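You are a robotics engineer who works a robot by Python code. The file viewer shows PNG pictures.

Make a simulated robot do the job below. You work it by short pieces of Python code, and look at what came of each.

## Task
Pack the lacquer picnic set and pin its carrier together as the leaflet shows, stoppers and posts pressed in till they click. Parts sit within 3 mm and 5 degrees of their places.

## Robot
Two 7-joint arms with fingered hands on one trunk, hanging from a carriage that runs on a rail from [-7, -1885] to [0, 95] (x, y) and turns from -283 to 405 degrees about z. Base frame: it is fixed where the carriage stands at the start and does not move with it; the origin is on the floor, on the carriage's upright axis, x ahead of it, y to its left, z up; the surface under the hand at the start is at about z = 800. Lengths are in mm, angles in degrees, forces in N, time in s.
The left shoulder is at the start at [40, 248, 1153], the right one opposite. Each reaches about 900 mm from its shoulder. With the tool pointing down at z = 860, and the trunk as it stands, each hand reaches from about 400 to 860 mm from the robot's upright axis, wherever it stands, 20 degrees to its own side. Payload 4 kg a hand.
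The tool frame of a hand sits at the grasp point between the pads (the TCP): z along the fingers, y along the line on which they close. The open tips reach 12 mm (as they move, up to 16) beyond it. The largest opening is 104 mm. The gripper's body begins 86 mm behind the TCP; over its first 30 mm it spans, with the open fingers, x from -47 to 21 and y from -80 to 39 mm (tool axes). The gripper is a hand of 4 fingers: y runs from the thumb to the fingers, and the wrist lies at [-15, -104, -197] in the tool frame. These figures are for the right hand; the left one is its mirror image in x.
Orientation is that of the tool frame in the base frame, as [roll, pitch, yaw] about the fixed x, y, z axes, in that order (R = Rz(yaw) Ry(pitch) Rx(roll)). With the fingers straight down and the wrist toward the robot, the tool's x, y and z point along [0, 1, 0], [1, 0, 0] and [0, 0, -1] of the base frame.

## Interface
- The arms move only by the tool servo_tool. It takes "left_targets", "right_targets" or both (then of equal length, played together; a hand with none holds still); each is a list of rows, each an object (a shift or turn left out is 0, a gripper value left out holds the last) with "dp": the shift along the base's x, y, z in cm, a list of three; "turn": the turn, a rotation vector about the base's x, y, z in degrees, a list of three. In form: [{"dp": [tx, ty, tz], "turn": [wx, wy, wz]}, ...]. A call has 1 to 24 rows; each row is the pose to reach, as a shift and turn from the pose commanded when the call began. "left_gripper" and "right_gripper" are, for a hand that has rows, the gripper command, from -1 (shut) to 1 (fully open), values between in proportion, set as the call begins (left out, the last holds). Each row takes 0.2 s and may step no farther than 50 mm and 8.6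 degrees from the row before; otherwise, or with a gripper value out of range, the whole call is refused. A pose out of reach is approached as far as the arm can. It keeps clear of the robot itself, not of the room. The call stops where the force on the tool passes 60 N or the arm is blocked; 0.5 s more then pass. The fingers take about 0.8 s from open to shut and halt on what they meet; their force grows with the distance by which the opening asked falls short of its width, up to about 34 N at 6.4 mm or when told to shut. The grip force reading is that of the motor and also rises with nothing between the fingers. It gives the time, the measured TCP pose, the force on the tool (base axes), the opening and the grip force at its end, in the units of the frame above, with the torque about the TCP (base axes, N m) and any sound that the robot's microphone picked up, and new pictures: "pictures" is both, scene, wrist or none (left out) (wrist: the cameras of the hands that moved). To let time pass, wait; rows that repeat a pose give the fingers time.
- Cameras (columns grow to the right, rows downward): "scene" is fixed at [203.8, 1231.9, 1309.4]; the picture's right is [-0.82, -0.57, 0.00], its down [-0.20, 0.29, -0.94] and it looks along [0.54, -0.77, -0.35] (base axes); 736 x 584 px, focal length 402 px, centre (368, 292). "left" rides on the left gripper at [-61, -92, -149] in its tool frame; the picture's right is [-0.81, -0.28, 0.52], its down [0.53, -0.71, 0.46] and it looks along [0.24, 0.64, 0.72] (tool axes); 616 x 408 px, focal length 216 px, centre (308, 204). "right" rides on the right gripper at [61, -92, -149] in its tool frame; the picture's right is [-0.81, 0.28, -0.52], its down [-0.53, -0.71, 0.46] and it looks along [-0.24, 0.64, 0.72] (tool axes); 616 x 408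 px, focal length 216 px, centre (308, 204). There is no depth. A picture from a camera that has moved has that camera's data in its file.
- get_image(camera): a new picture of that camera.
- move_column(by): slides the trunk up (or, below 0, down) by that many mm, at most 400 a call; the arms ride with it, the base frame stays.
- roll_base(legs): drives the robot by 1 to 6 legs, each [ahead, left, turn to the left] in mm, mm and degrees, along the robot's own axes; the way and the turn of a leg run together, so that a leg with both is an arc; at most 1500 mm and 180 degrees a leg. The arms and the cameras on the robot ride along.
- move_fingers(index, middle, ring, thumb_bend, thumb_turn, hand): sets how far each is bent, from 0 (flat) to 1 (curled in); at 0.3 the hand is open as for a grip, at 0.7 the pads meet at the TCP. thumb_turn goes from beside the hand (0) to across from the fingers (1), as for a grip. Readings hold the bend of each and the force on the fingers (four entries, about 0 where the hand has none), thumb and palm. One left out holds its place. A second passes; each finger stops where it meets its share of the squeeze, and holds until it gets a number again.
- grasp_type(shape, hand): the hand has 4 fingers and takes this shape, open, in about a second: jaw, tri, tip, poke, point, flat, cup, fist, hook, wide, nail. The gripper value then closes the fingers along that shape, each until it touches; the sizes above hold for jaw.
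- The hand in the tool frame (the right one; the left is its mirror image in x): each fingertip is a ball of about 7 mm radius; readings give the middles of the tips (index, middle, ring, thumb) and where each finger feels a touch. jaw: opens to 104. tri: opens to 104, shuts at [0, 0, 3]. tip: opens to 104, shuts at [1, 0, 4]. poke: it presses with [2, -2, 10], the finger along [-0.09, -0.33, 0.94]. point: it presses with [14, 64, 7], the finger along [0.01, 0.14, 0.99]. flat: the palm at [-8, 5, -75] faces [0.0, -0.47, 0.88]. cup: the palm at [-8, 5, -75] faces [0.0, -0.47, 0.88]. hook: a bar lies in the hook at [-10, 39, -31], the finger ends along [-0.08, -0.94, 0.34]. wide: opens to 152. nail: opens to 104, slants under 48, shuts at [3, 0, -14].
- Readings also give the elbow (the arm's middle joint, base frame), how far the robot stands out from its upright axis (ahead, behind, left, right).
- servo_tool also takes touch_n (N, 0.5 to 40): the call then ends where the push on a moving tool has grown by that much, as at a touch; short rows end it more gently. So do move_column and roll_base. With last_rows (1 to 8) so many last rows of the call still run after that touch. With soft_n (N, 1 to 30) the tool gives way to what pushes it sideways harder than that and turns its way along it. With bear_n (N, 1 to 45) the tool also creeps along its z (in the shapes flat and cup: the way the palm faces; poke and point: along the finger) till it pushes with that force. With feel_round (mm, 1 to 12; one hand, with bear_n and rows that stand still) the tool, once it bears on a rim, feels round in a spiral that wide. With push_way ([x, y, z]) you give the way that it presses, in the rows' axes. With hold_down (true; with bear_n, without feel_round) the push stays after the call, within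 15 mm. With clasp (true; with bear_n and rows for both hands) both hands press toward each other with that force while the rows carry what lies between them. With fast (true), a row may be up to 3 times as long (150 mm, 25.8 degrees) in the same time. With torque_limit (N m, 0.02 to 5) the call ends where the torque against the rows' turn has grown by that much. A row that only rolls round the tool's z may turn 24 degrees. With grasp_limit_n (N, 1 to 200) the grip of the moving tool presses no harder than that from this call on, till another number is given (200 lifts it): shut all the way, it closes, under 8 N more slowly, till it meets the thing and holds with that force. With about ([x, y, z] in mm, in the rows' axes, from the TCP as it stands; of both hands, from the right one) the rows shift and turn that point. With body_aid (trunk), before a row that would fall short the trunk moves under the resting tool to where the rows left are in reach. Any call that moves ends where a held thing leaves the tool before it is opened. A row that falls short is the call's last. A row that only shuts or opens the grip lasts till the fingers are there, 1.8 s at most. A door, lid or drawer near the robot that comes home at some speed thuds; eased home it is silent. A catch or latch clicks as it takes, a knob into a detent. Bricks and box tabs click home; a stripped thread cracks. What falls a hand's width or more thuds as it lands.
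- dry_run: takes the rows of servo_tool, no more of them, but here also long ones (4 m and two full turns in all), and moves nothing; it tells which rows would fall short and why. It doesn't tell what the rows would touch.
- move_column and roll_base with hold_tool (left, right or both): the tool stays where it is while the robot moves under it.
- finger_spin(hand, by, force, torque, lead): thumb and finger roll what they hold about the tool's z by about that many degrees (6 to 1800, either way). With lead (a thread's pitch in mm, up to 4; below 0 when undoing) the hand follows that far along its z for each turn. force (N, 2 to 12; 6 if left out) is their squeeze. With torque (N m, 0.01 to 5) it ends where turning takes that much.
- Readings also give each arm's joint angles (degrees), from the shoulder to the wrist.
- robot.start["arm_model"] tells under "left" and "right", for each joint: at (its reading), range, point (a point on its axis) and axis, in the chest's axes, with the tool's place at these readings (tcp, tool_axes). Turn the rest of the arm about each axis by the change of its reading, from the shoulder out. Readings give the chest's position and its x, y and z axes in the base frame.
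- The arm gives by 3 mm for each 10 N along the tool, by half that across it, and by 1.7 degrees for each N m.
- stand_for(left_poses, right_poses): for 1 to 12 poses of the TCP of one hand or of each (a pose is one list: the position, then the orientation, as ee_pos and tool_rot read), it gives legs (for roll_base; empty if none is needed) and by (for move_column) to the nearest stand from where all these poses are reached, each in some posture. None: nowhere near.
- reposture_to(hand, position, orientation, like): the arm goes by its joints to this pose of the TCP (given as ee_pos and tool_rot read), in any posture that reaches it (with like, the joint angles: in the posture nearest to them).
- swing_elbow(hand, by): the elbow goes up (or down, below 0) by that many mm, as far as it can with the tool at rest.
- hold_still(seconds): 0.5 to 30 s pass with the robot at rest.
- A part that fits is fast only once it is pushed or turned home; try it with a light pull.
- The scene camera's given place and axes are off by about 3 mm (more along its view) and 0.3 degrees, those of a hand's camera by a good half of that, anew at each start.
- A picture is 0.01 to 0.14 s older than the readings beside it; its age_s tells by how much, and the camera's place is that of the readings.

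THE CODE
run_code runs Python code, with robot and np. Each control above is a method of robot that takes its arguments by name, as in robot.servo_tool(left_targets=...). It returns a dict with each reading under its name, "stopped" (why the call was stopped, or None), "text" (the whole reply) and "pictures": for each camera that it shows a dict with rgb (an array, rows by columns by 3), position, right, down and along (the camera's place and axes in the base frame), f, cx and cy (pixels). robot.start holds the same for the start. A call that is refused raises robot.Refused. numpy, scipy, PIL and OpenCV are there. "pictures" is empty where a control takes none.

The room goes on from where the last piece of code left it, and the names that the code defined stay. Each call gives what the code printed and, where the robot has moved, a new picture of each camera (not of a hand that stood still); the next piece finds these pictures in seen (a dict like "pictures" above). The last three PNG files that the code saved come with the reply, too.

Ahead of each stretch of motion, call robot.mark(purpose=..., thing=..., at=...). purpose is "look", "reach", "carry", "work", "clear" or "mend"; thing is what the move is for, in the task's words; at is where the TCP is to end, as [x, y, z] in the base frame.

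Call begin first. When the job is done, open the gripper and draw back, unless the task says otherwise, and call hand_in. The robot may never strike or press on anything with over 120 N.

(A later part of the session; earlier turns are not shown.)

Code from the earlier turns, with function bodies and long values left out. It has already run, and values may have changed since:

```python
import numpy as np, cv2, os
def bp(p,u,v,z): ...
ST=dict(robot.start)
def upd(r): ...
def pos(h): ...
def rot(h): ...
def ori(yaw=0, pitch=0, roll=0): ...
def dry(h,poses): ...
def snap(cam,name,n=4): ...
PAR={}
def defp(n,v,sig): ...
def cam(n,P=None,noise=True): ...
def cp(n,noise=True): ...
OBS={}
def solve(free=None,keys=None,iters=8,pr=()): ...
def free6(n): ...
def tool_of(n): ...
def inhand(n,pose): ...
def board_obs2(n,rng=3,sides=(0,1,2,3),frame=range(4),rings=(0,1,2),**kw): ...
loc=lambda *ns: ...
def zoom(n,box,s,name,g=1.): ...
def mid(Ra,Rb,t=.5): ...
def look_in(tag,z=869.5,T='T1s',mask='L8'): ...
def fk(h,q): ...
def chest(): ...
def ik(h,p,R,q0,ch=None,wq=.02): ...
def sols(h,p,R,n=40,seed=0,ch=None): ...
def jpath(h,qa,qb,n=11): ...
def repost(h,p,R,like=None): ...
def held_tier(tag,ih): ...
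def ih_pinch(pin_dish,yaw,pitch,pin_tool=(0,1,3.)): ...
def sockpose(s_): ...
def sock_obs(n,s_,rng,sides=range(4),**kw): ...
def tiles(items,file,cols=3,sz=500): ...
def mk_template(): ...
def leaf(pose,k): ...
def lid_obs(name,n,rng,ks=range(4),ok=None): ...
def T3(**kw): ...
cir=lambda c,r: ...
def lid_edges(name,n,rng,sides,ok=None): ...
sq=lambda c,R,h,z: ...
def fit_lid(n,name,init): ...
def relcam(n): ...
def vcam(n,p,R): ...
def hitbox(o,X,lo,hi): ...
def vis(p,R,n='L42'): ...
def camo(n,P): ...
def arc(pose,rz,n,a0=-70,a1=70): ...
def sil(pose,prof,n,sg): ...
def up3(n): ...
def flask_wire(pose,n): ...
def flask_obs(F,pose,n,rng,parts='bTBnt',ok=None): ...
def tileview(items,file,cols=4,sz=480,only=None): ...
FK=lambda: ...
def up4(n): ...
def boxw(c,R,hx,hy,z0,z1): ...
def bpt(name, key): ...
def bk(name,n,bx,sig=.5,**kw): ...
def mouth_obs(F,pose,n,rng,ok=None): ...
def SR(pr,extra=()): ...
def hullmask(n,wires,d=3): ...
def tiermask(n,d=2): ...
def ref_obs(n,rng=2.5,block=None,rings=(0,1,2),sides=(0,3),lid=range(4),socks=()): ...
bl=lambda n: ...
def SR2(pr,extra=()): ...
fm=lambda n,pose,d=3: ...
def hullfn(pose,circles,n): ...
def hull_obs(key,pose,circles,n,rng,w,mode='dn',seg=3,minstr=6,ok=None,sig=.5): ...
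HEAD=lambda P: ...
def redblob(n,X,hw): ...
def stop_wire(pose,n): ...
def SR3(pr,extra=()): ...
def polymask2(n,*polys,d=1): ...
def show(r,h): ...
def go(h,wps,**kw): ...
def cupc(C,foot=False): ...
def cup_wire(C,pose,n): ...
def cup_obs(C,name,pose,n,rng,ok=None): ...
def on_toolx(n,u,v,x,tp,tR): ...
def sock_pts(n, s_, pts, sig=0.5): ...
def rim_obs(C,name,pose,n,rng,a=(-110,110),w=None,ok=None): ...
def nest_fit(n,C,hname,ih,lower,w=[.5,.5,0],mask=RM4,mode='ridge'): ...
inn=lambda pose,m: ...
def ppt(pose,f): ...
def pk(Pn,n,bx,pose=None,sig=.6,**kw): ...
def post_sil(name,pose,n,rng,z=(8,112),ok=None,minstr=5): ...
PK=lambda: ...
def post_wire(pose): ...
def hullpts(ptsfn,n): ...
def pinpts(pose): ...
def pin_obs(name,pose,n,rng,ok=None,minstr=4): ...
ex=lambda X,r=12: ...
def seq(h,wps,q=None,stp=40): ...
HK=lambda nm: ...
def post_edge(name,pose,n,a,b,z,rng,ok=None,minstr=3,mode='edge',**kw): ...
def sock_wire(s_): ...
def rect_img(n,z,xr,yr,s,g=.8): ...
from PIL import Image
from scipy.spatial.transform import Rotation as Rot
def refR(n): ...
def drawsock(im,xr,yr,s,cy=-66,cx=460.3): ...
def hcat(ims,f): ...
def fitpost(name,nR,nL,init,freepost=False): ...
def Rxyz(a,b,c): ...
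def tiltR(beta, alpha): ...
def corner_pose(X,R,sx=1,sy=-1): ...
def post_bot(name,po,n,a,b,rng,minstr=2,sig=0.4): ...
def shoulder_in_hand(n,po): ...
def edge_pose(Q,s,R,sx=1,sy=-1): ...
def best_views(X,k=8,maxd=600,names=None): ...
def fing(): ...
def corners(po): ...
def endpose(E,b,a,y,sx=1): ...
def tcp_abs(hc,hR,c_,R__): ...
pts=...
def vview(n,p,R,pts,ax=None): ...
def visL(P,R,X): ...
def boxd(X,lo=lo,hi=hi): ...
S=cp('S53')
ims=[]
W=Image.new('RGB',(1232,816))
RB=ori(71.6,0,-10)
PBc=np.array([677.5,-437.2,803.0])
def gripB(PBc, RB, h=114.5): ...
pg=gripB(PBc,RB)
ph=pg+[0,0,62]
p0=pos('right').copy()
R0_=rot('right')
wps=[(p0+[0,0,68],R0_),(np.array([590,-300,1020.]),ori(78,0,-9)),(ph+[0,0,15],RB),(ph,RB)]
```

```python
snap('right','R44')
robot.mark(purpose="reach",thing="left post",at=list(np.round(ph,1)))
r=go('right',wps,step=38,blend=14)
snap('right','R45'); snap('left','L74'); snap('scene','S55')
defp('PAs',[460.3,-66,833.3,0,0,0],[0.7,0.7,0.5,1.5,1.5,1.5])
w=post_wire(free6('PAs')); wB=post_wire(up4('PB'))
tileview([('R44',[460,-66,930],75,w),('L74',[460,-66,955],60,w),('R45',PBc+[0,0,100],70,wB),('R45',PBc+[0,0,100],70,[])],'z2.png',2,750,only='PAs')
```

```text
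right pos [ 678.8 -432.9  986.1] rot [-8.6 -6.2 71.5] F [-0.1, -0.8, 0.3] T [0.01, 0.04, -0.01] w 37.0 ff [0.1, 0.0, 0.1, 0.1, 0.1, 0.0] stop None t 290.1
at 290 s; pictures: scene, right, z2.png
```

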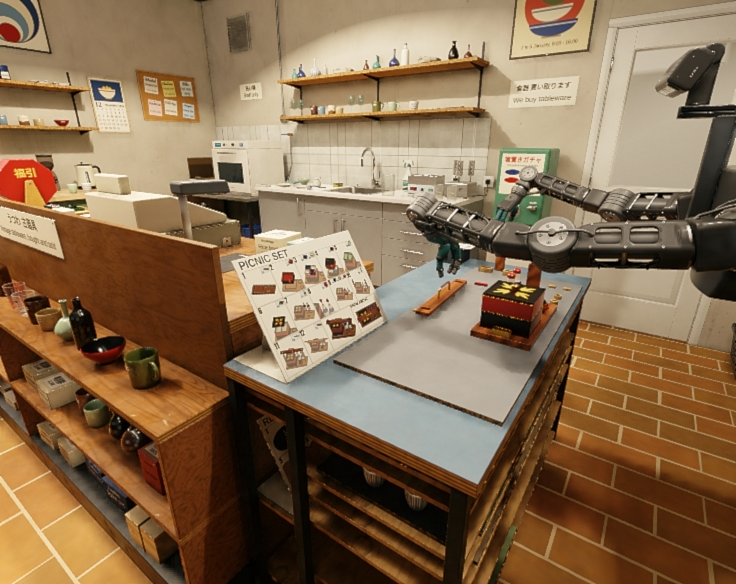

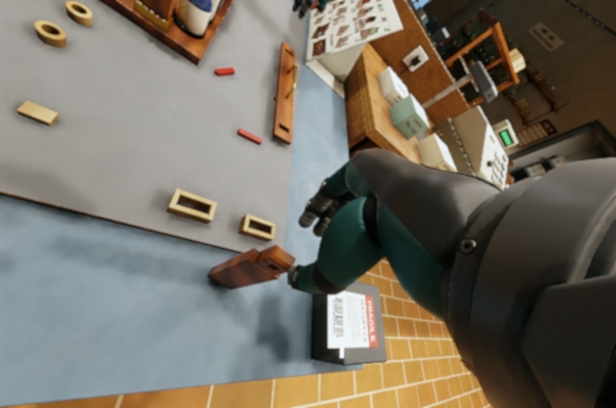

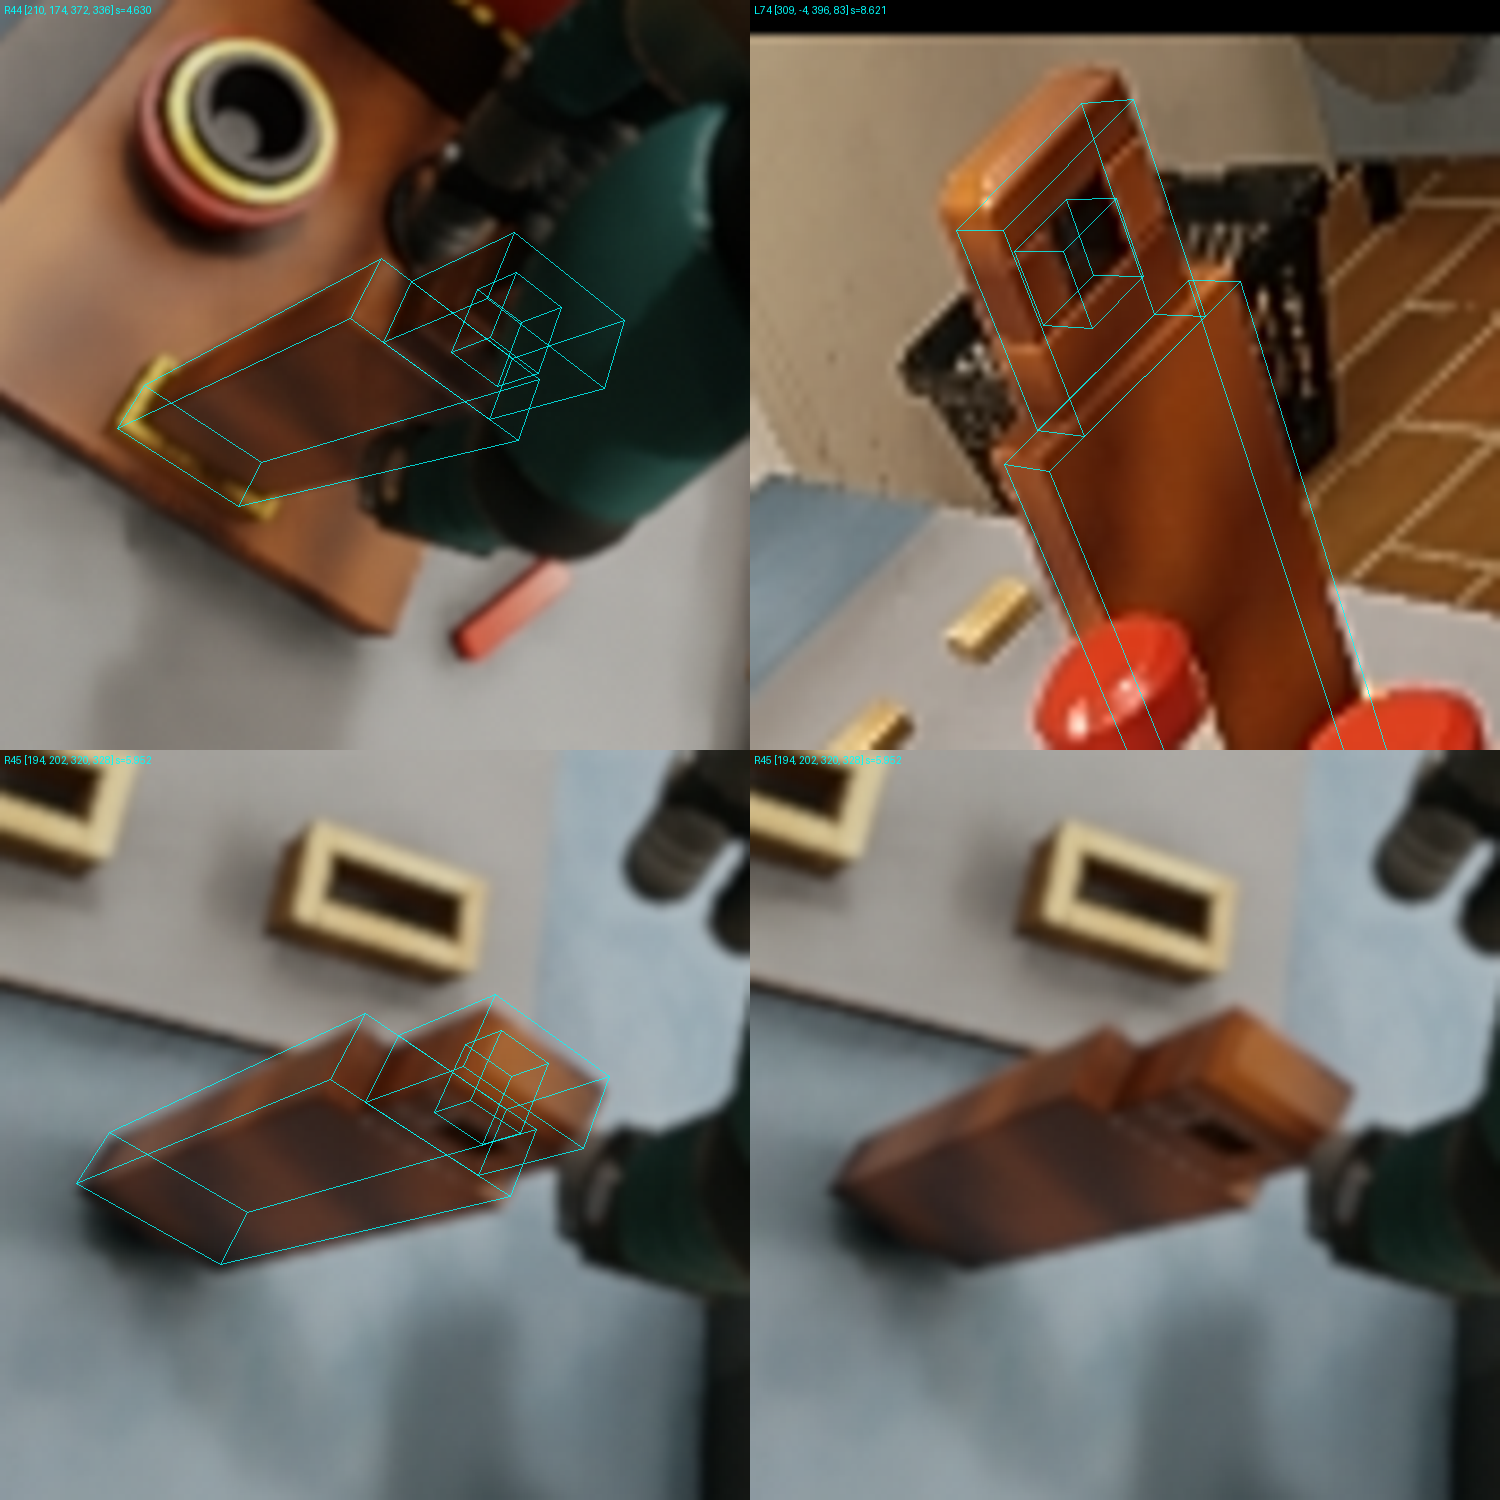

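```python
defp('PB2',[677.5,-438.5,803,-18.4],[4,4,1.0,5]); po=up4('PB2')
bx=(194,202,5.952,750,750)
pk('PB2','R45',bx,pose=po,sn=(1110,1025),snb=(1075,1092),rnb=(1110,1114),sfb=(1250,1208),bn=(862,1142),bnb=(828,1188),bfb=(972,1272),sig=0.7)
solve(free=loc('PB2'),keys=HK('PB2')); print(PAR['PB2'])
for rng in (2,1.5):
    post_edge('PB2',po,'R45',-1,1,(8,105),rng)
    post_edge('PB2',po,'R45',-1,-1,(8,112),rng,minstr=1.5)
    post_edge('PB2',po,'R45',1,-1,(8,112),rng,minstr=2)
    solve(free=loc('PB2'),keys=HK('PB2')); print(PAR['PB2'])
for rng in (4,2):
    lid_obs('LIDs','L74',rng)
    flask_obs('HFB',up3('FB'),'L74',rng,parts='b')
    solve(free=loc('n_L74'),keys=[k for k in OBS if k[1]=='L74'])
print(PAR['n_L74']); refR('R44')
wB=post_wire(po)
tileview([('R44',[460,-66,930],75,w),('L74',[460,-66,955],60,w),('R45',PBc+[0,0,100],70,wB),('L74',[460,-66,955],60,[])],'z2.png',2,750,only='PB2')
print(ST['right_fingertips'],ST['right_bend'])
```

```text
bad []
[ 677.5 -439.   802.3  -18.8]
bad []
[ 677.6 -438.9  802.1  -18.8]
bad []
[ 677.6 -438.9  802.1  -18.8]
bad [('LIDsleaf2', 'L74', -0.55, 1.75)]
bad [('HFBsb1', 'L74', -1.01, 1.2)]
[-0.2  1.5 -0.9  0.1 -0.1 -0.1]
bad [('LIDsleaf1', 'R44', -0.36, 0.97), ('NAh', 'R44', -0.71, 1.13)]
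bad [('NAh', 'R44', -0.43, 0.89)]
R44 [-0.1  0.4 -1.1 -0.   0.1  0.1]
[[6.0, 26.4, 4.1], [-11.1, 25.0, 4.1], [-26.0, -4.5, -65.6], [-3.4, -25.8, 2.8]] [0.55, 0.56, 1.0, 0.56, 1.0]
at 290 s; pictures: z2.png
```

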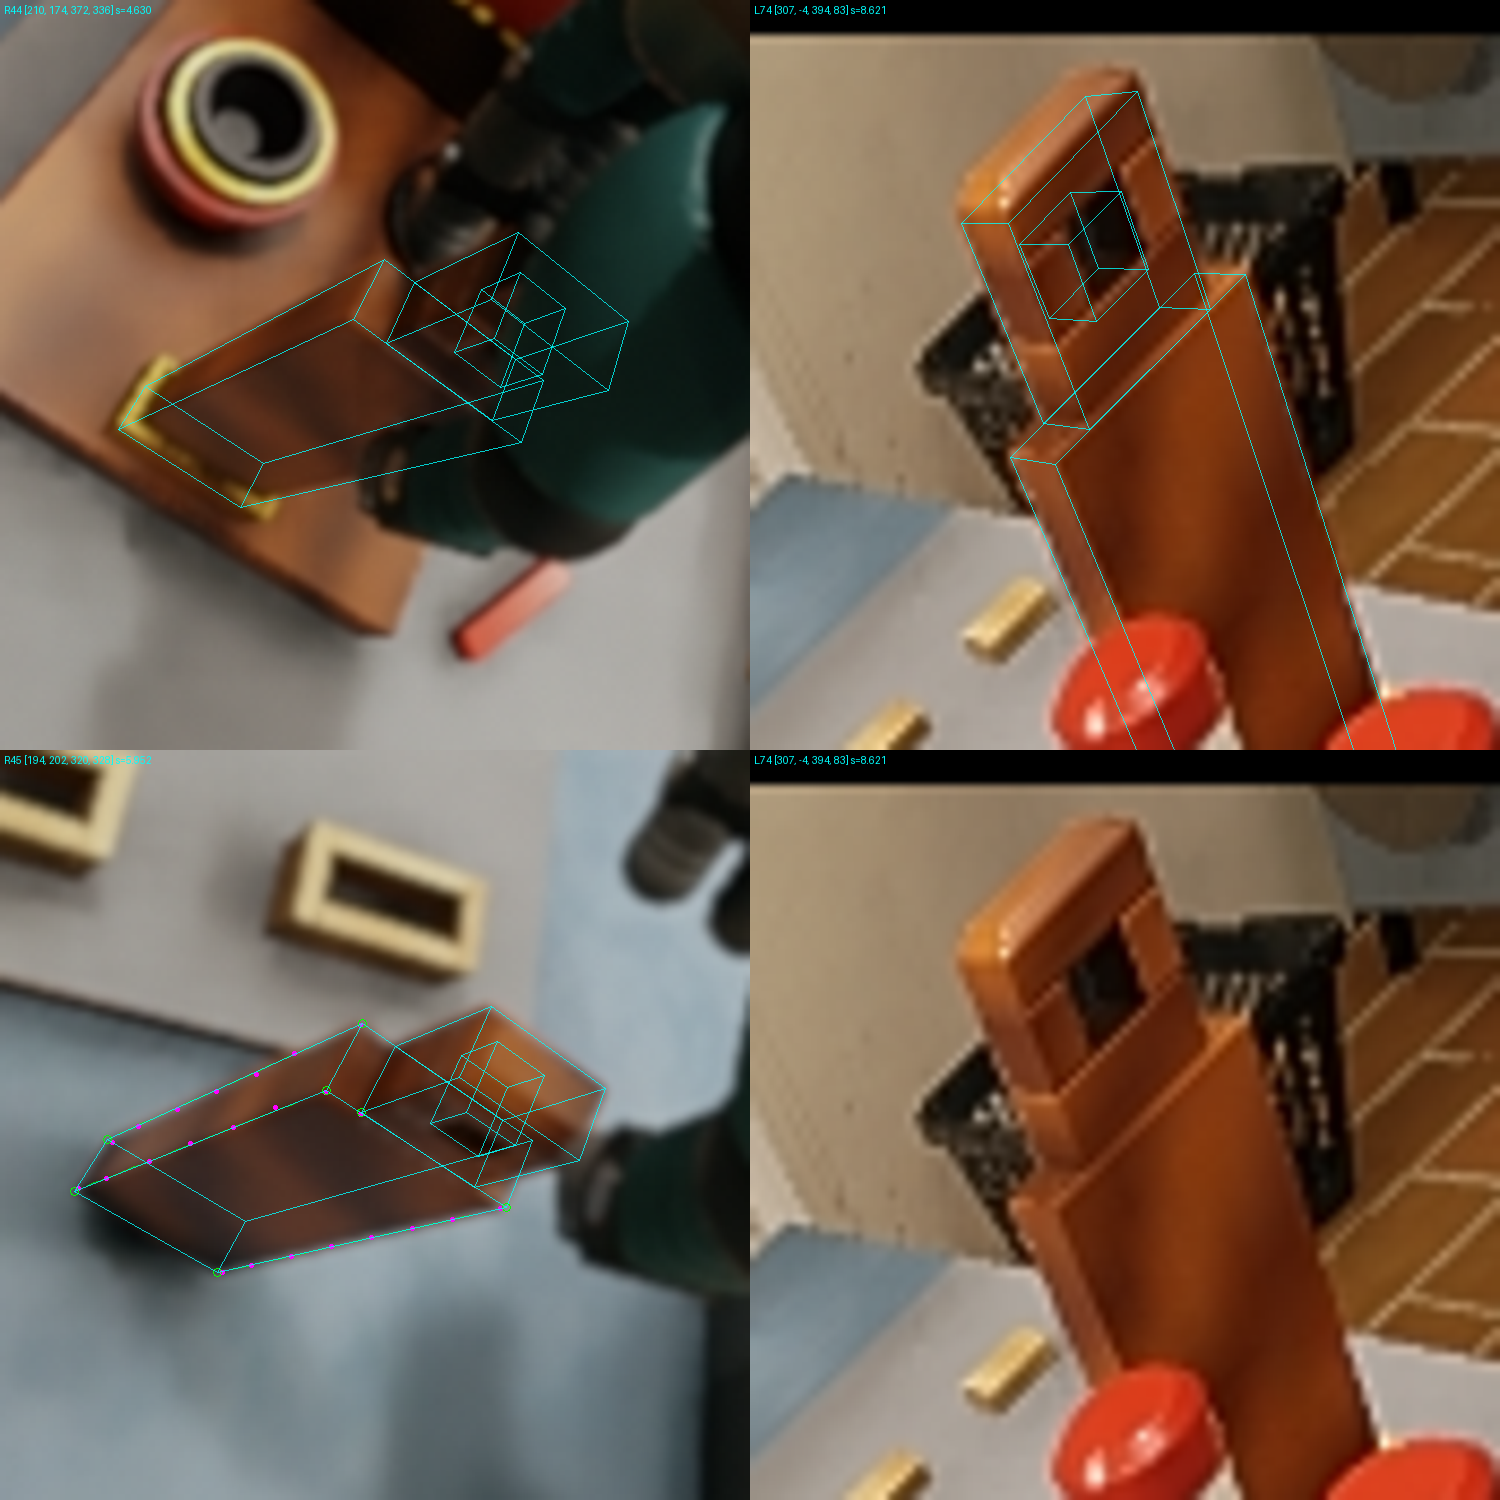

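```python
PBc=PAR['PB2'][:3].copy(); RB=ori(90+PAR['PB2'][3],0,-10)
pg=PBc+[0,0,113.5]-RB.apply([-2,-3.5,4])
print(pg,pos('right'))
robot.mark(purpose="reach",thing="left post",at=list(np.round(pg,1)))
r=go('right',[(pg+[0,0,40],RB),(pg,RB)],step=20,blend=8,hold=1)
snap('right','R46')
defp('PB3',PAR['PB2'],[3,3,1.5,3]); po=up4('PB3')
for rng in (3,1.5):
    post_edge('PB3',po,'R46',-1,1,(8,105),rng)
    post_edge('PB3',po,'R46',-1,-1,(8,112),rng,minstr=1.5)
    post_edge('PB3',po,'R46',1,-1,(8,50),rng,minstr=2)
    post_bot('PB3',po,'R46',(-1,-1),(1,-1),rng); post_bot('PB3',po,'R46',(-1,-1),(-1,1),rng)
    solve(free=loc('PB3'),keys=HK('PB3')); print(PAR['PB3'])
hc,hR=inhand('R46',po); print(hc+hR.apply([0,0,113.5]),hR.as_euler('xyz',degrees=True))
tileview([('R46',PBc+[0,0,100],70,post_wire(po)),('R46',PBc+[0,0,100],70,[])],'z2.png',2,750,only='PB3')
```

```text
[ 676.2 -434.7  919.1] [ 678.8 -432.9  986.1]
right pos [ 674.5 -434.5  918. ] rot [-8.6 -6.2 71.1] F [-0.5, -0.1, 0.2] T [0.0, -0.03, 0.03] w 37.0 ff [0.0, 0.0, 0.0, 0.0, 0.0, 0.0] stop None t 291.6
bad []
[ 677.4 -437.6  801.3  -19.9]
bad []
[ 677.3 -437.6  801.7  -19.7]
[-3.1 -2.   3.4] [ 179.8   -9.9 -179. ]
at 292 s; pictures: scene, right, z2.png
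```

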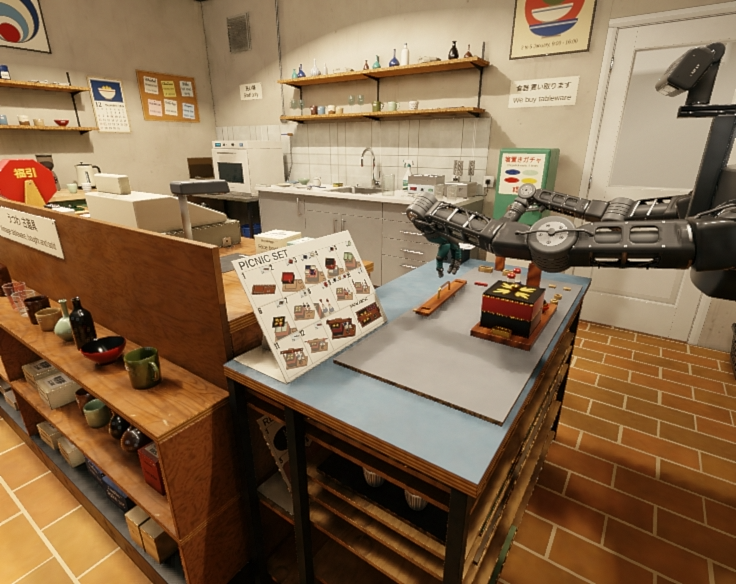

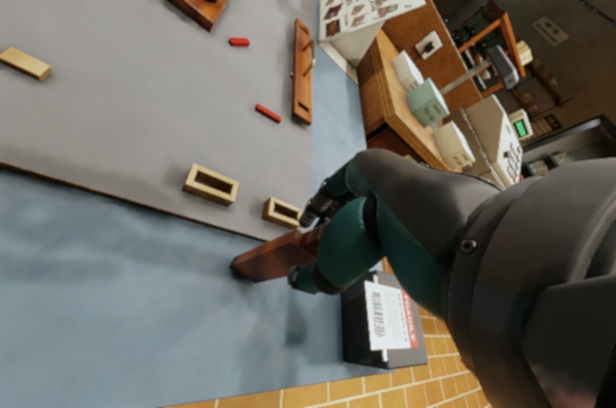

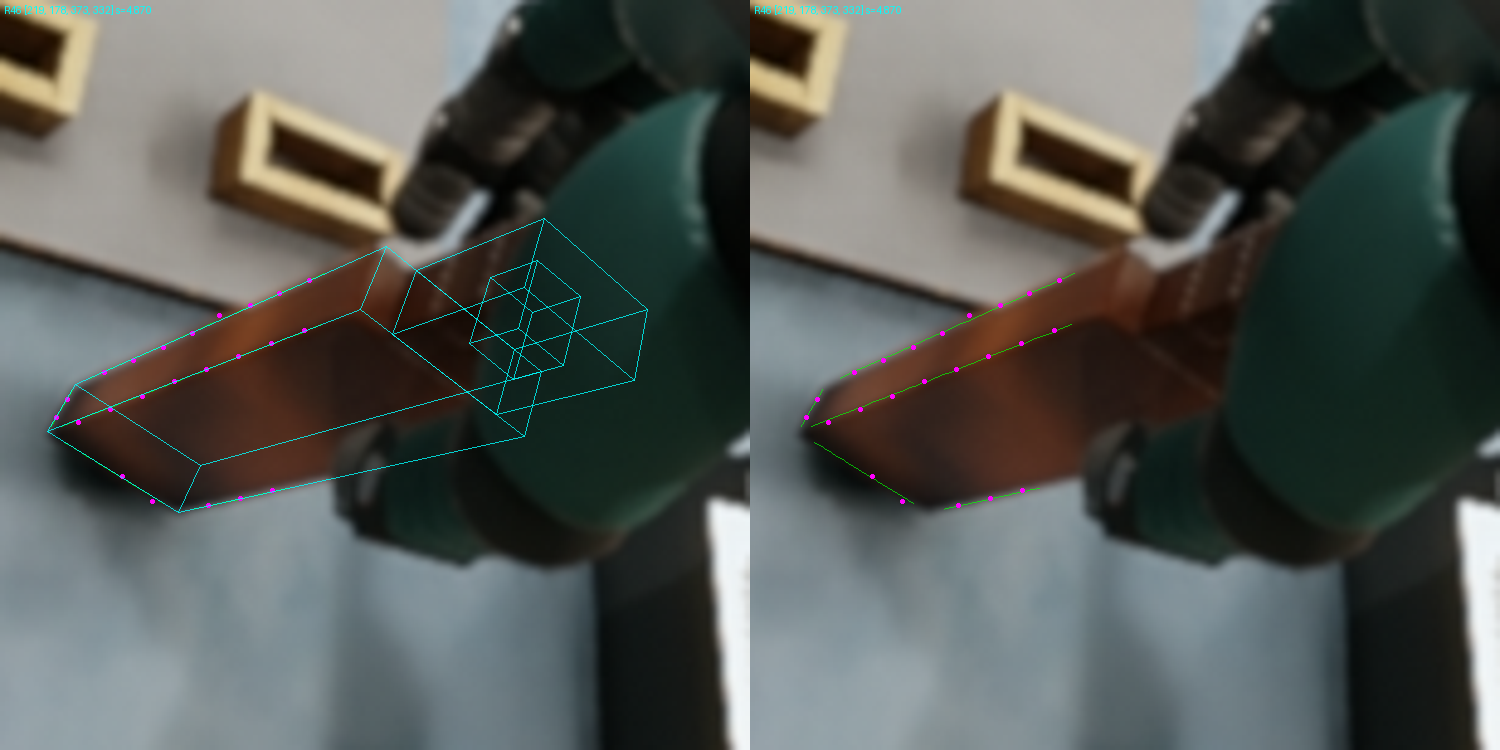

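```python
r=upd(robot.move_fingers(hand='right',index=0.69,middle=0.69,thumb_bend=0.74)); fing()
snap('right','R47')
tileview([('R47',PBc+[0,0,100],70,post_wire(po)),('R47',PBc+[0,0,100],70,[])],'z2.png',2,750,only='xx')
```

```text
stopped None
   right_ee_pos [674.0, -436.3, 919.1]
   right_mean force [-0.01, 0.01, 0.56]
   right_bend [0.55, 0.58, 1.0, 0.72, 1.0]
   right_finger forces [4.8, 4.4, 0.1, 0.1, 9.1, 0.1]
   right_fingertips [[6.7, 22.3, 7.1], [-10.7, 19.4, 7.4], [-26.0, -4.5, -65.6], [0.7, -3.2, 1.5]]
   right_touch [[7.5, 17.1, 6.8], [-10.8, 15.1, 7.6], None, [0.5, 3.3, 2.9]]
   right_gripper_width 11.1
   right_grip_force 9.1
at 293 s; pictures: scene, right, z2.png
```

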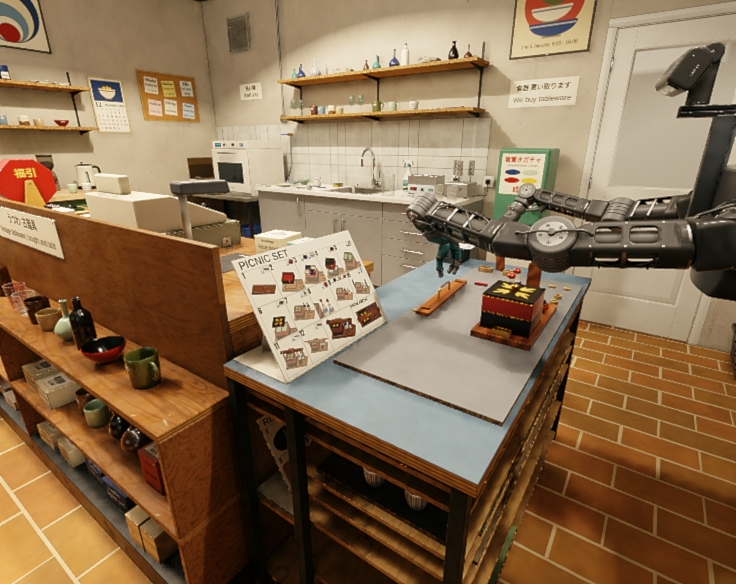

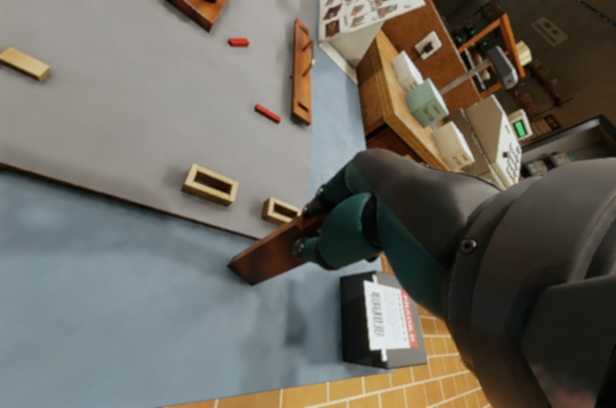

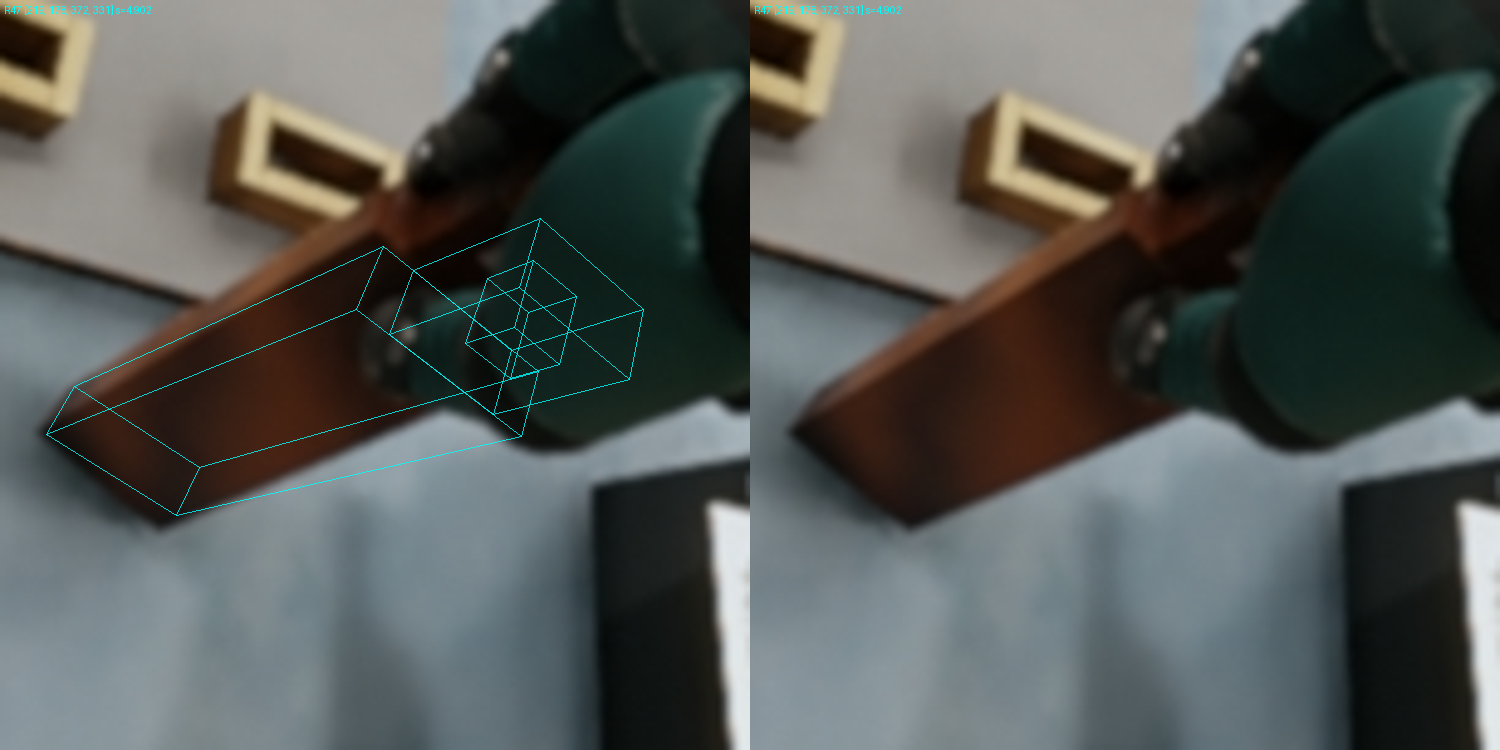

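```python
p0=pos('right').copy(); R0_=rot('right')
RL=ori(90,0,-10)
wpsR=[(p0+[0,0,72],R0_),(np.array([610,-290,1000.]),ori(80,0,-10)),(np.array([598,-100,1000.]),ori(88,0,-10)),(np.array([590,120,1000.]),RL),(np.array([572,235,995.]),RL),(np.array([545,258,990.]),RL)]
def armchk(h,wps,X=[(460,-66,992)],q=None):
    out=seq(h,[('w%d'%i,p_,R__) for i,(p_,R__) in enumerate(wps)],q)
    return out
o=armchk('right',wpsR); print(type(o), o[0] if o is not None else None)
print(dry('right',wpsR))
wpsL=[(np.array([640,260,945.]),ori(-106)),(np.array([590,400,918.]),ori(-114,-5,0))]
seq('left',[('a',)+wpsL[0],('b',)+wpsL[1],('c',wpsL[1][0],ori(-114,5,0)),('d',wpsL[1][0],ori(-114,0,6)),('e',wpsL[1][0],ori(-114,0,-6))])
print(dry('left',wpsL))
```

```text
w0         err   0.0 q [ 74.  43. -41.  45.  89. -90. -78.] elbow [ 288. -455. 1105.]
w1         err   0.0 q [ 63.  48. -41.  81.  93. -86. -58.] elbow [ 257. -477. 1067.]
w2         err   0.0 q [ 67.  31. -49.  85.  86. -83. -47.] elbow [ 315. -397. 1057.]
w3         err   0.0 q [ 75.   3. -58.  68.  76. -76. -37.] elbow [ 358. -241. 1082.]
w4         err   0.0 q [ 79. -14. -61.  50.  73. -70. -37.] elbow [ 345. -142. 1108.]
w5         err   0.0 q [ 78. -16. -63.  53.  71. -69. -32.] elbow [ 341. -135. 1102.]
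<class 'numpy.ndarray'> 78.1286086232663
right hand would fall short: row 5, 6 (row 5: the arm would meet the other arm; short by 36.0 mm and 0.0 degrees; the last pose is in reach with the trunk moved by 50.0 mm; with body_aid the robot looks for a place from which the rows are in reach)
right fingertips at the last pose, as now bent (base frame): [[540.0, 282.0, 981.0], [557.0, 280.0, 983.0], [559.0, 256.0, 1058.0], [545.0, 257.0, 987.0]]
a          err   0.0 q [  72.   24.  -39.   42.   84. -108.  -90.] elbow [ 336.  364. 1080.]
b          err   0.0 q [  74.   36.  -51.   32.   97. -115. -113.] elbow [ 310.  421. 1096.]
c          err   0.0 q [  71.   42.  -52.   49.   94. -110. -106.] elbow [ 289.  447. 1085.]
d          err   0.0 q [  68.   44.  -48.   50.   98. -108. -109.] elbow [ 279.  457. 1077.]
e          err   0.0 q [  78.   34.  -60.   31.   96. -115. -111.] elbow [ 319.  409. 1108.]
every row is in reach
left fingertips at the last pose, as now bent (base frame): [[571.0, 380.0, 916.0], [587.0, 373.0, 916.0], [617.0, 400.0, 972.0], [600.0, 423.0, 912.0]]
at 293 s; pictures: scene
```

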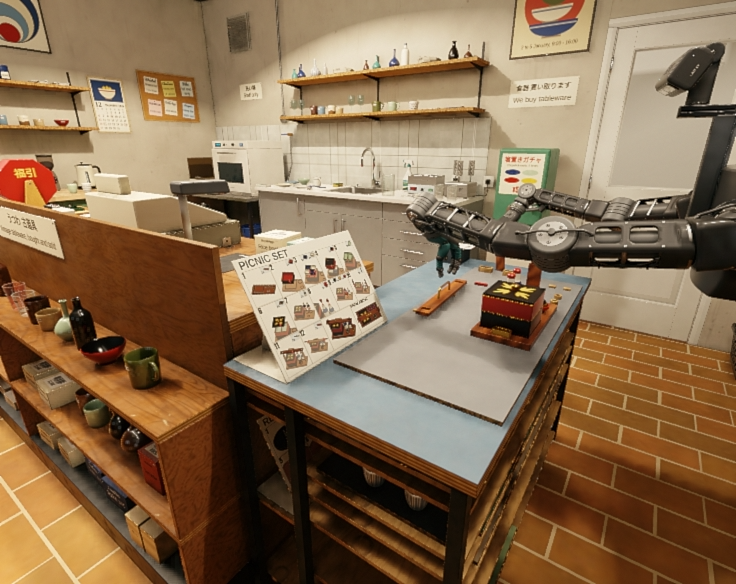

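```python
wpsL=[(np.array([640,260,945.]),ori(-106,0,2)),(np.array([590,400,918.]),ori(-114,0,5))]
robot.mark(purpose="clear",thing="left socket",at=[590,400,918])
r=go('left',wpsL,step=40)
print(ST['left_elbow'],ST['left_joint angles'])
print(dry('right',wpsR))
snap('left','L75')
zoom('L75',(200,0,460,220),4,'z1.png',0.9)
```

```text
left pos [590.5 399.7 918.3] rot [   3.2   -5.  -113.9] F [-0.1, 0.6, 0.4] T [-0.02, -0.02, 0.06] w 36.4 ff [0.0, 0.1, 0.0, 0.0, 0.0, 0.1] stop None t 295.1
   > right_touch: [[6.1, 17.3, 5.6], [-11.0, 13.9, 7.0], -, [-0.3, 2.0, 2.4]]
[285.1, 444.6, 1066.9] [65.3, 41.0, -39.0, 48.9, 90.6, -112.0, -108.8]
every row is in reach
right fingertips at the last pose, as now bent (base frame): [[540.0, 282.0, 981.0], [558.0, 279.0, 983.0], [559.0, 256.0, 1058.0], [545.0, 257.0, 987.0]]
at 295 s; pictures: scene, left, z1.png
```

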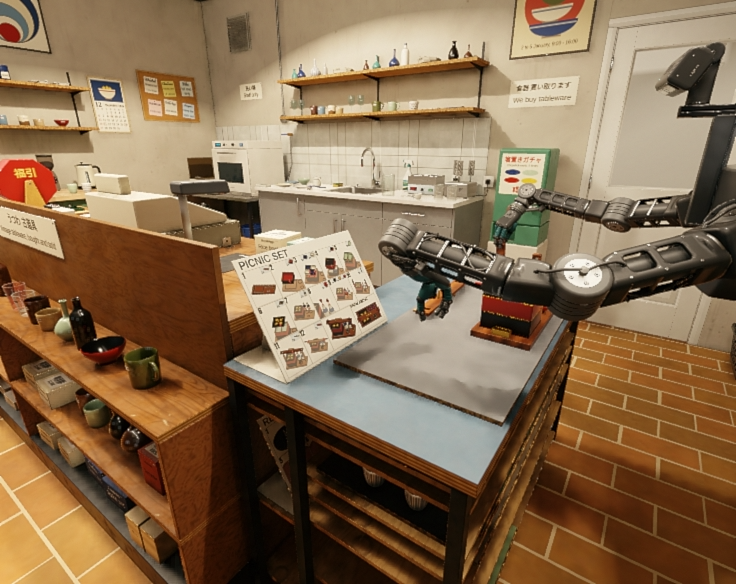

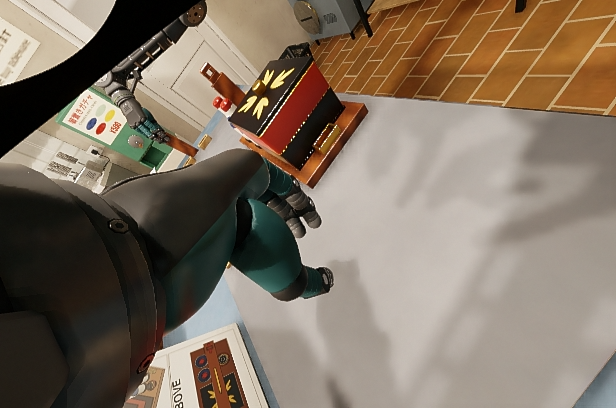

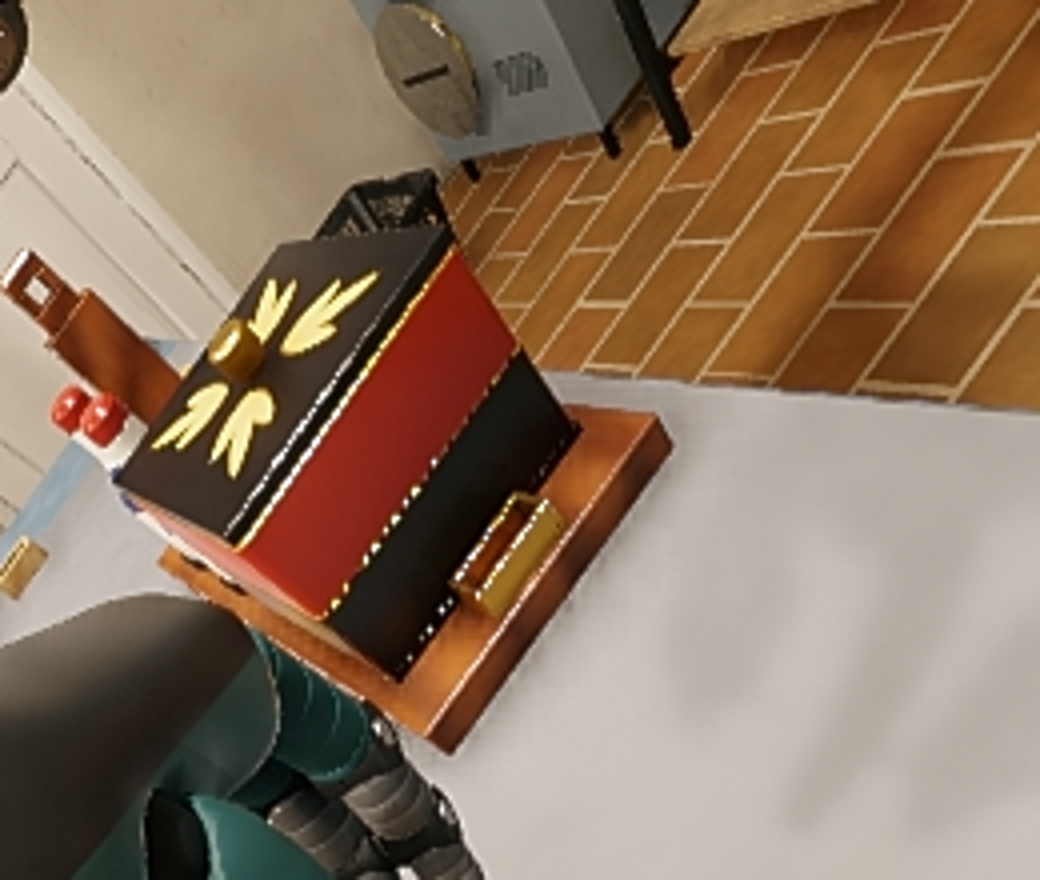

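```python
robot.mark(purpose="carry",thing="left post",at=[572,235,995])
r=go('right',wpsR[:5],step=36,blend=35,hold=0)
fing(); print(ST['right_elbow'],ST['right_joint angles'])
snap('right','R48'); snap('left','L76')
zoom('R48',(205,190,335,310),8,'z1.png',0.8)
zoom('L76',(130,20,350,220),5,'z2.png',0.9)
```

```text
right pos [570.1 235.5 994. ] rot [-8.1 -7.9 89.6] F [-0.1, -0.1, -0.3] T [0.0, -0.03, 0.03] w 11.3 ff [3.9, 3.9, 0.2, 0.0, 7.8, 0.0] stop None t 300.0
   > right_touch: [[6.6, 16.8, 4.7], [-11.3, 13.7, 6.7], -, [-0.1, 2.2, 3.3]]
   stopped None
   right_ee_pos [570.1, 235.5, 994.0]
   right_mean force [-0.01, 0.01, 0.56]
   right_bend [0.55, 0.58, 1.0, 0.73, 1.0]
   right_finger forces [3.9, 3.9, 0.2, 0.0, 7.8, 0.0]
   right_fingertips [[6.7, 22.3, 7.1], [-10.8, 19.0, 8.3], [-26.0, -4.5, -65.6], [0.7, -3.2, 1.5]]
   right_touch [[6.6, 16.8, 4.7], [-11.3, 13.7, 6.7], None, [-0.1, 2.2, 3.3]]
   right_gripper_width 11.3
   right_grip_force 7.6
[349.5, -157.5, 1137.2] [86.3, -11.7, -74.6, 50.2, 88.0, -63.5, -34.9]
at 300 s; pictures: scene, right, z1.png, z2.png
```

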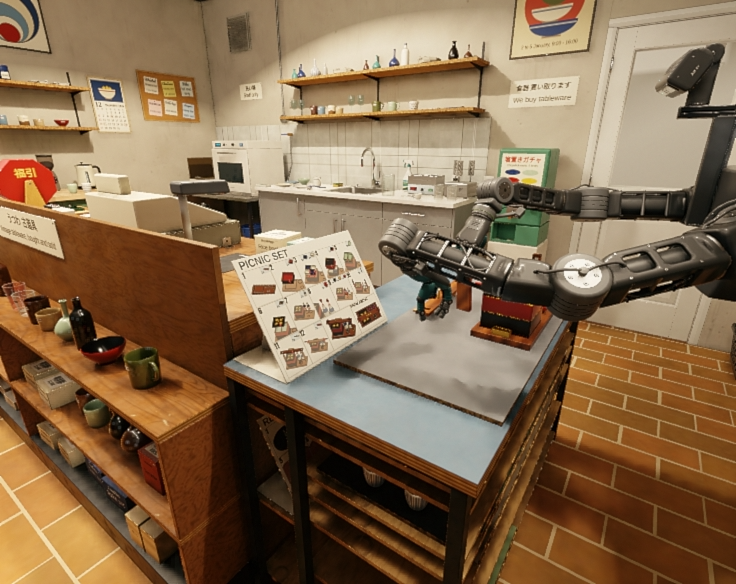

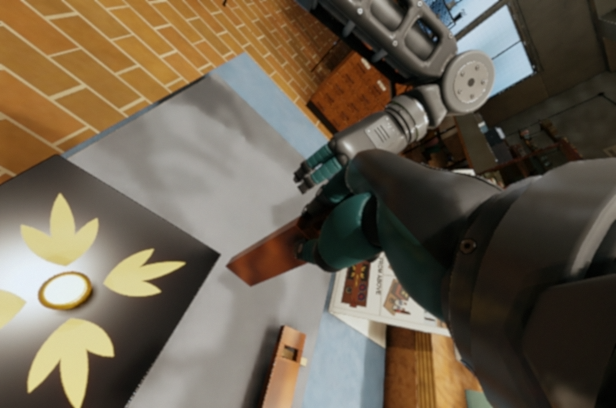

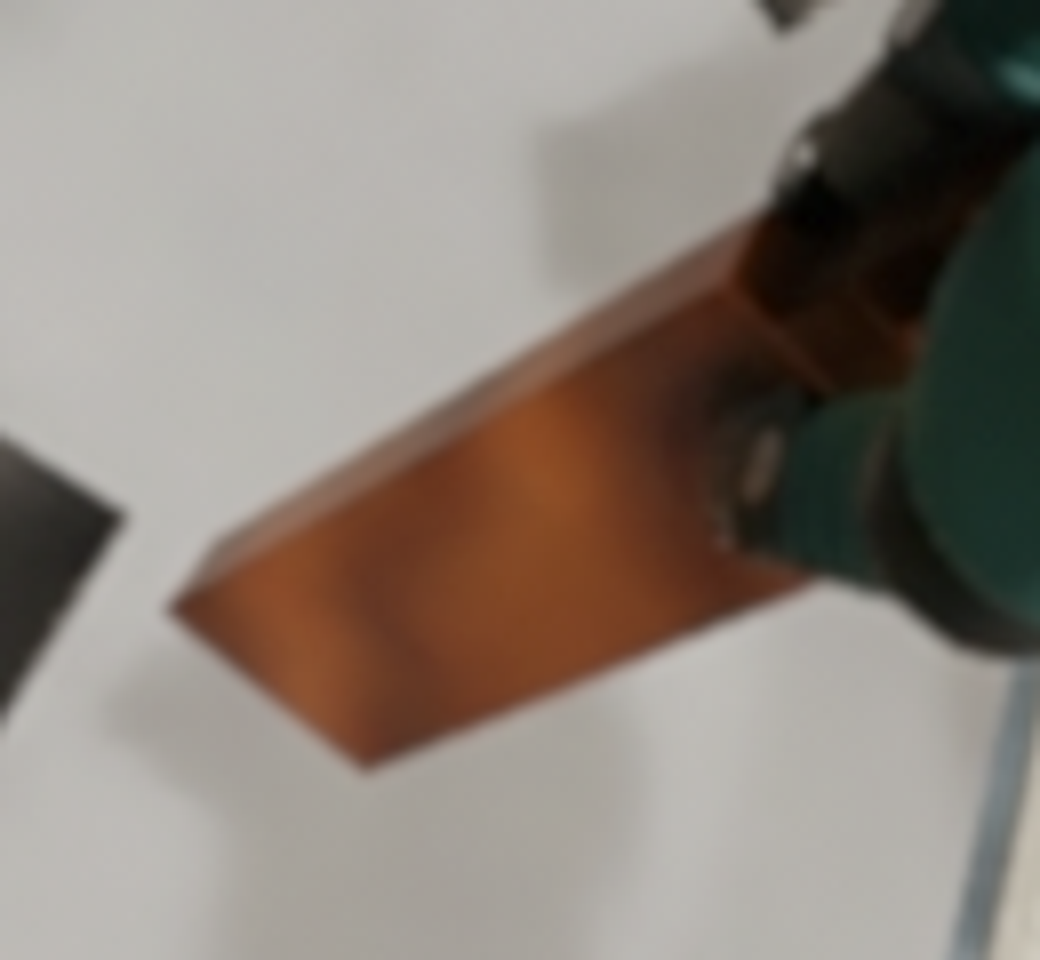

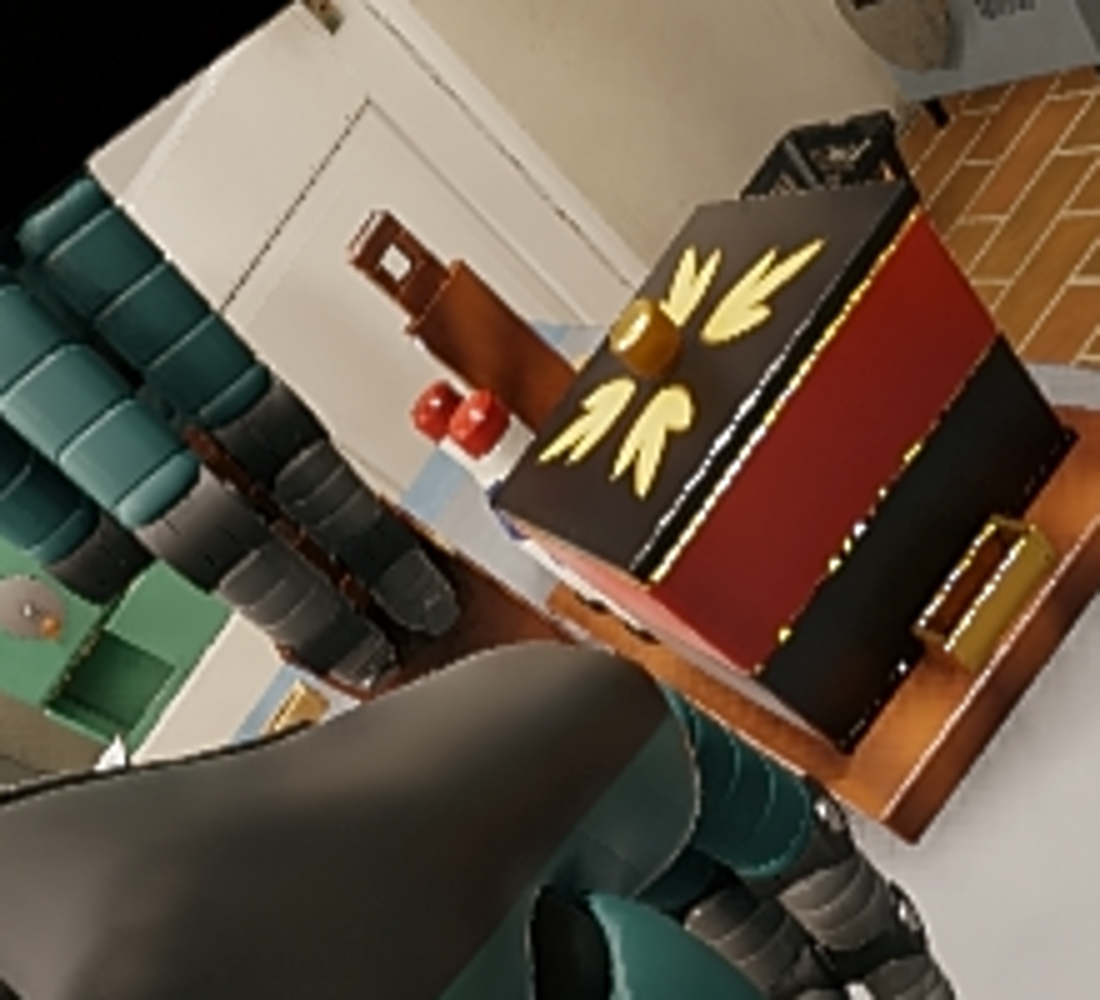

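```python
tp,tR=tool_of('R48')
R0p=tR*Rot.from_euler('x',7,degrees=True)*hR
c0=tp+tR.apply([-3,9,3.5])-R0p.apply([0,0,113.5])
print(c0,R0p.as_euler('xyz',degrees=True))
R0p=Rxyz(-7,0,-9); c0=tp+tR.apply([-3,9,3.5])-R0p.apply([0,0,113.5])
defp('HQ1',np.r_[c0,R0p.as_rotvec(degrees=True)],[5,5,1.5,5,5,8]); po=free6('HQ1')
pk('HQ1','R48',(205,190,8,0,0),pose=po,sn=(765,207),snb=(730,283),bn=(212,540),bnb=(165,606),bfb=(365,775),sig=0.7)
solve(free=loc('HQ1'),keys=HK('HQ1')); print(PAR['HQ1'])
for rng in (2.5,1.5):
    post_edge('HQ1',po,'R48',-1,1,(5,112),rng)
    post_edge('HQ1',po,'R48',-1,-1,(8,115),rng,minstr=1.5)
    post_edge('HQ1',po,'R48',1,-1,(5,85),rng,minstr=2)
    post_bot('HQ1',po,'R48',(-1,-1),(1,-1),rng); post_bot('HQ1',po,'R48',(-1,-1),(-1,1),rng)
    solve(free=loc('HQ1'),keys=HK('HQ1')); print(PAR['HQ1'])
c,R_=corners(po)
hc,hR=inhand('R48',po); print(hc,hc+hR.apply([0,0,113.5]),hR.as_euler('xyz',degrees=True))
for t_ in ST['right_touch']:
    if t_: print('touch in post frame',hR.inv().apply(np.array(t_)-hc).round(1))
for t_ in ST['right_fingertips']: print('tip in post frame',hR.inv().apply(np.array(t_)-hc).round(1))
for rng in (4,2):
    lid_obs('LIDs','L76',rng); sock_obs('L76',1,rng)
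    board_obs2('L76',rng,sides=(0,1),frame=(),rings=())
    solve(free=loc('n_L76'),keys=[k for k in OBS if k[1]=='L76'])
print(PAR['n_L76'])
tileview([('R48',c+[0,5,90],70,post_wire(po)),('L76',c+[0,5,100],60,post_wire(po)),('L76',[460,200,880],100,sock_wire(1)),('L76',[460,233,848],35,sock_wire(1))],'z2.png',2,750)
```

```text
[574.1 230.7 878.4] [-7.  -0.5 -2.3]
bad []
[570.1 230.2 878.1  -7.4  -0.2  -8.5]
bad []
[570.7 230.6 876.5  -8.   -0.2  -8.6]
bad []
[570.7 230.6 876.5  -8.   -0.2  -8.7]
centre [570.7 230.6 876.5] euler [-8.  -0.8 -8.6]
   1 -1 [589.3 221.2 877.7]
   1 1 [591.3 234.1 875.9]
   -1 -1 [550.1 227.1 877.1]
   -1 1 [552.1 240.  875.3]
[ 20.2  -4.7 115.8] [-0.4 10.9  5.2] [ 170.6   -9.3 -171.4]
touch in post frame [ -7.8   4.9 113.6]
touch in post frame [ 10.5   4.3 114.4]
touch in post frame [  0.7  -8.9 114.1]
tip in post frame [ -8.3  10.6 112. ]
tip in post frame [  9.5   9.7 113.5]
tip in post frame [ 15.9 -23.3 185. ]
tip in post frame [  0.4 -14.5 115. ]
bad [('LIDsleaf0', 'L76', 0.38, 1.4), ('LIDsleaf1', 'L76', -0.15, 1.37), ('LIDsleaf2', 'L76', 0.26, 1.86), ('LIDsleaf3', 'L76', 0.35, 1.17), ('Bside0', 'L76', -0.89, 1.01)]
bad [('Bside0', 'L76', -0.72, 0.87)]
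[-1.  -0.3 -0.3  0.1  0.  -0.1]
at 300 s; pictures: z2.png
```

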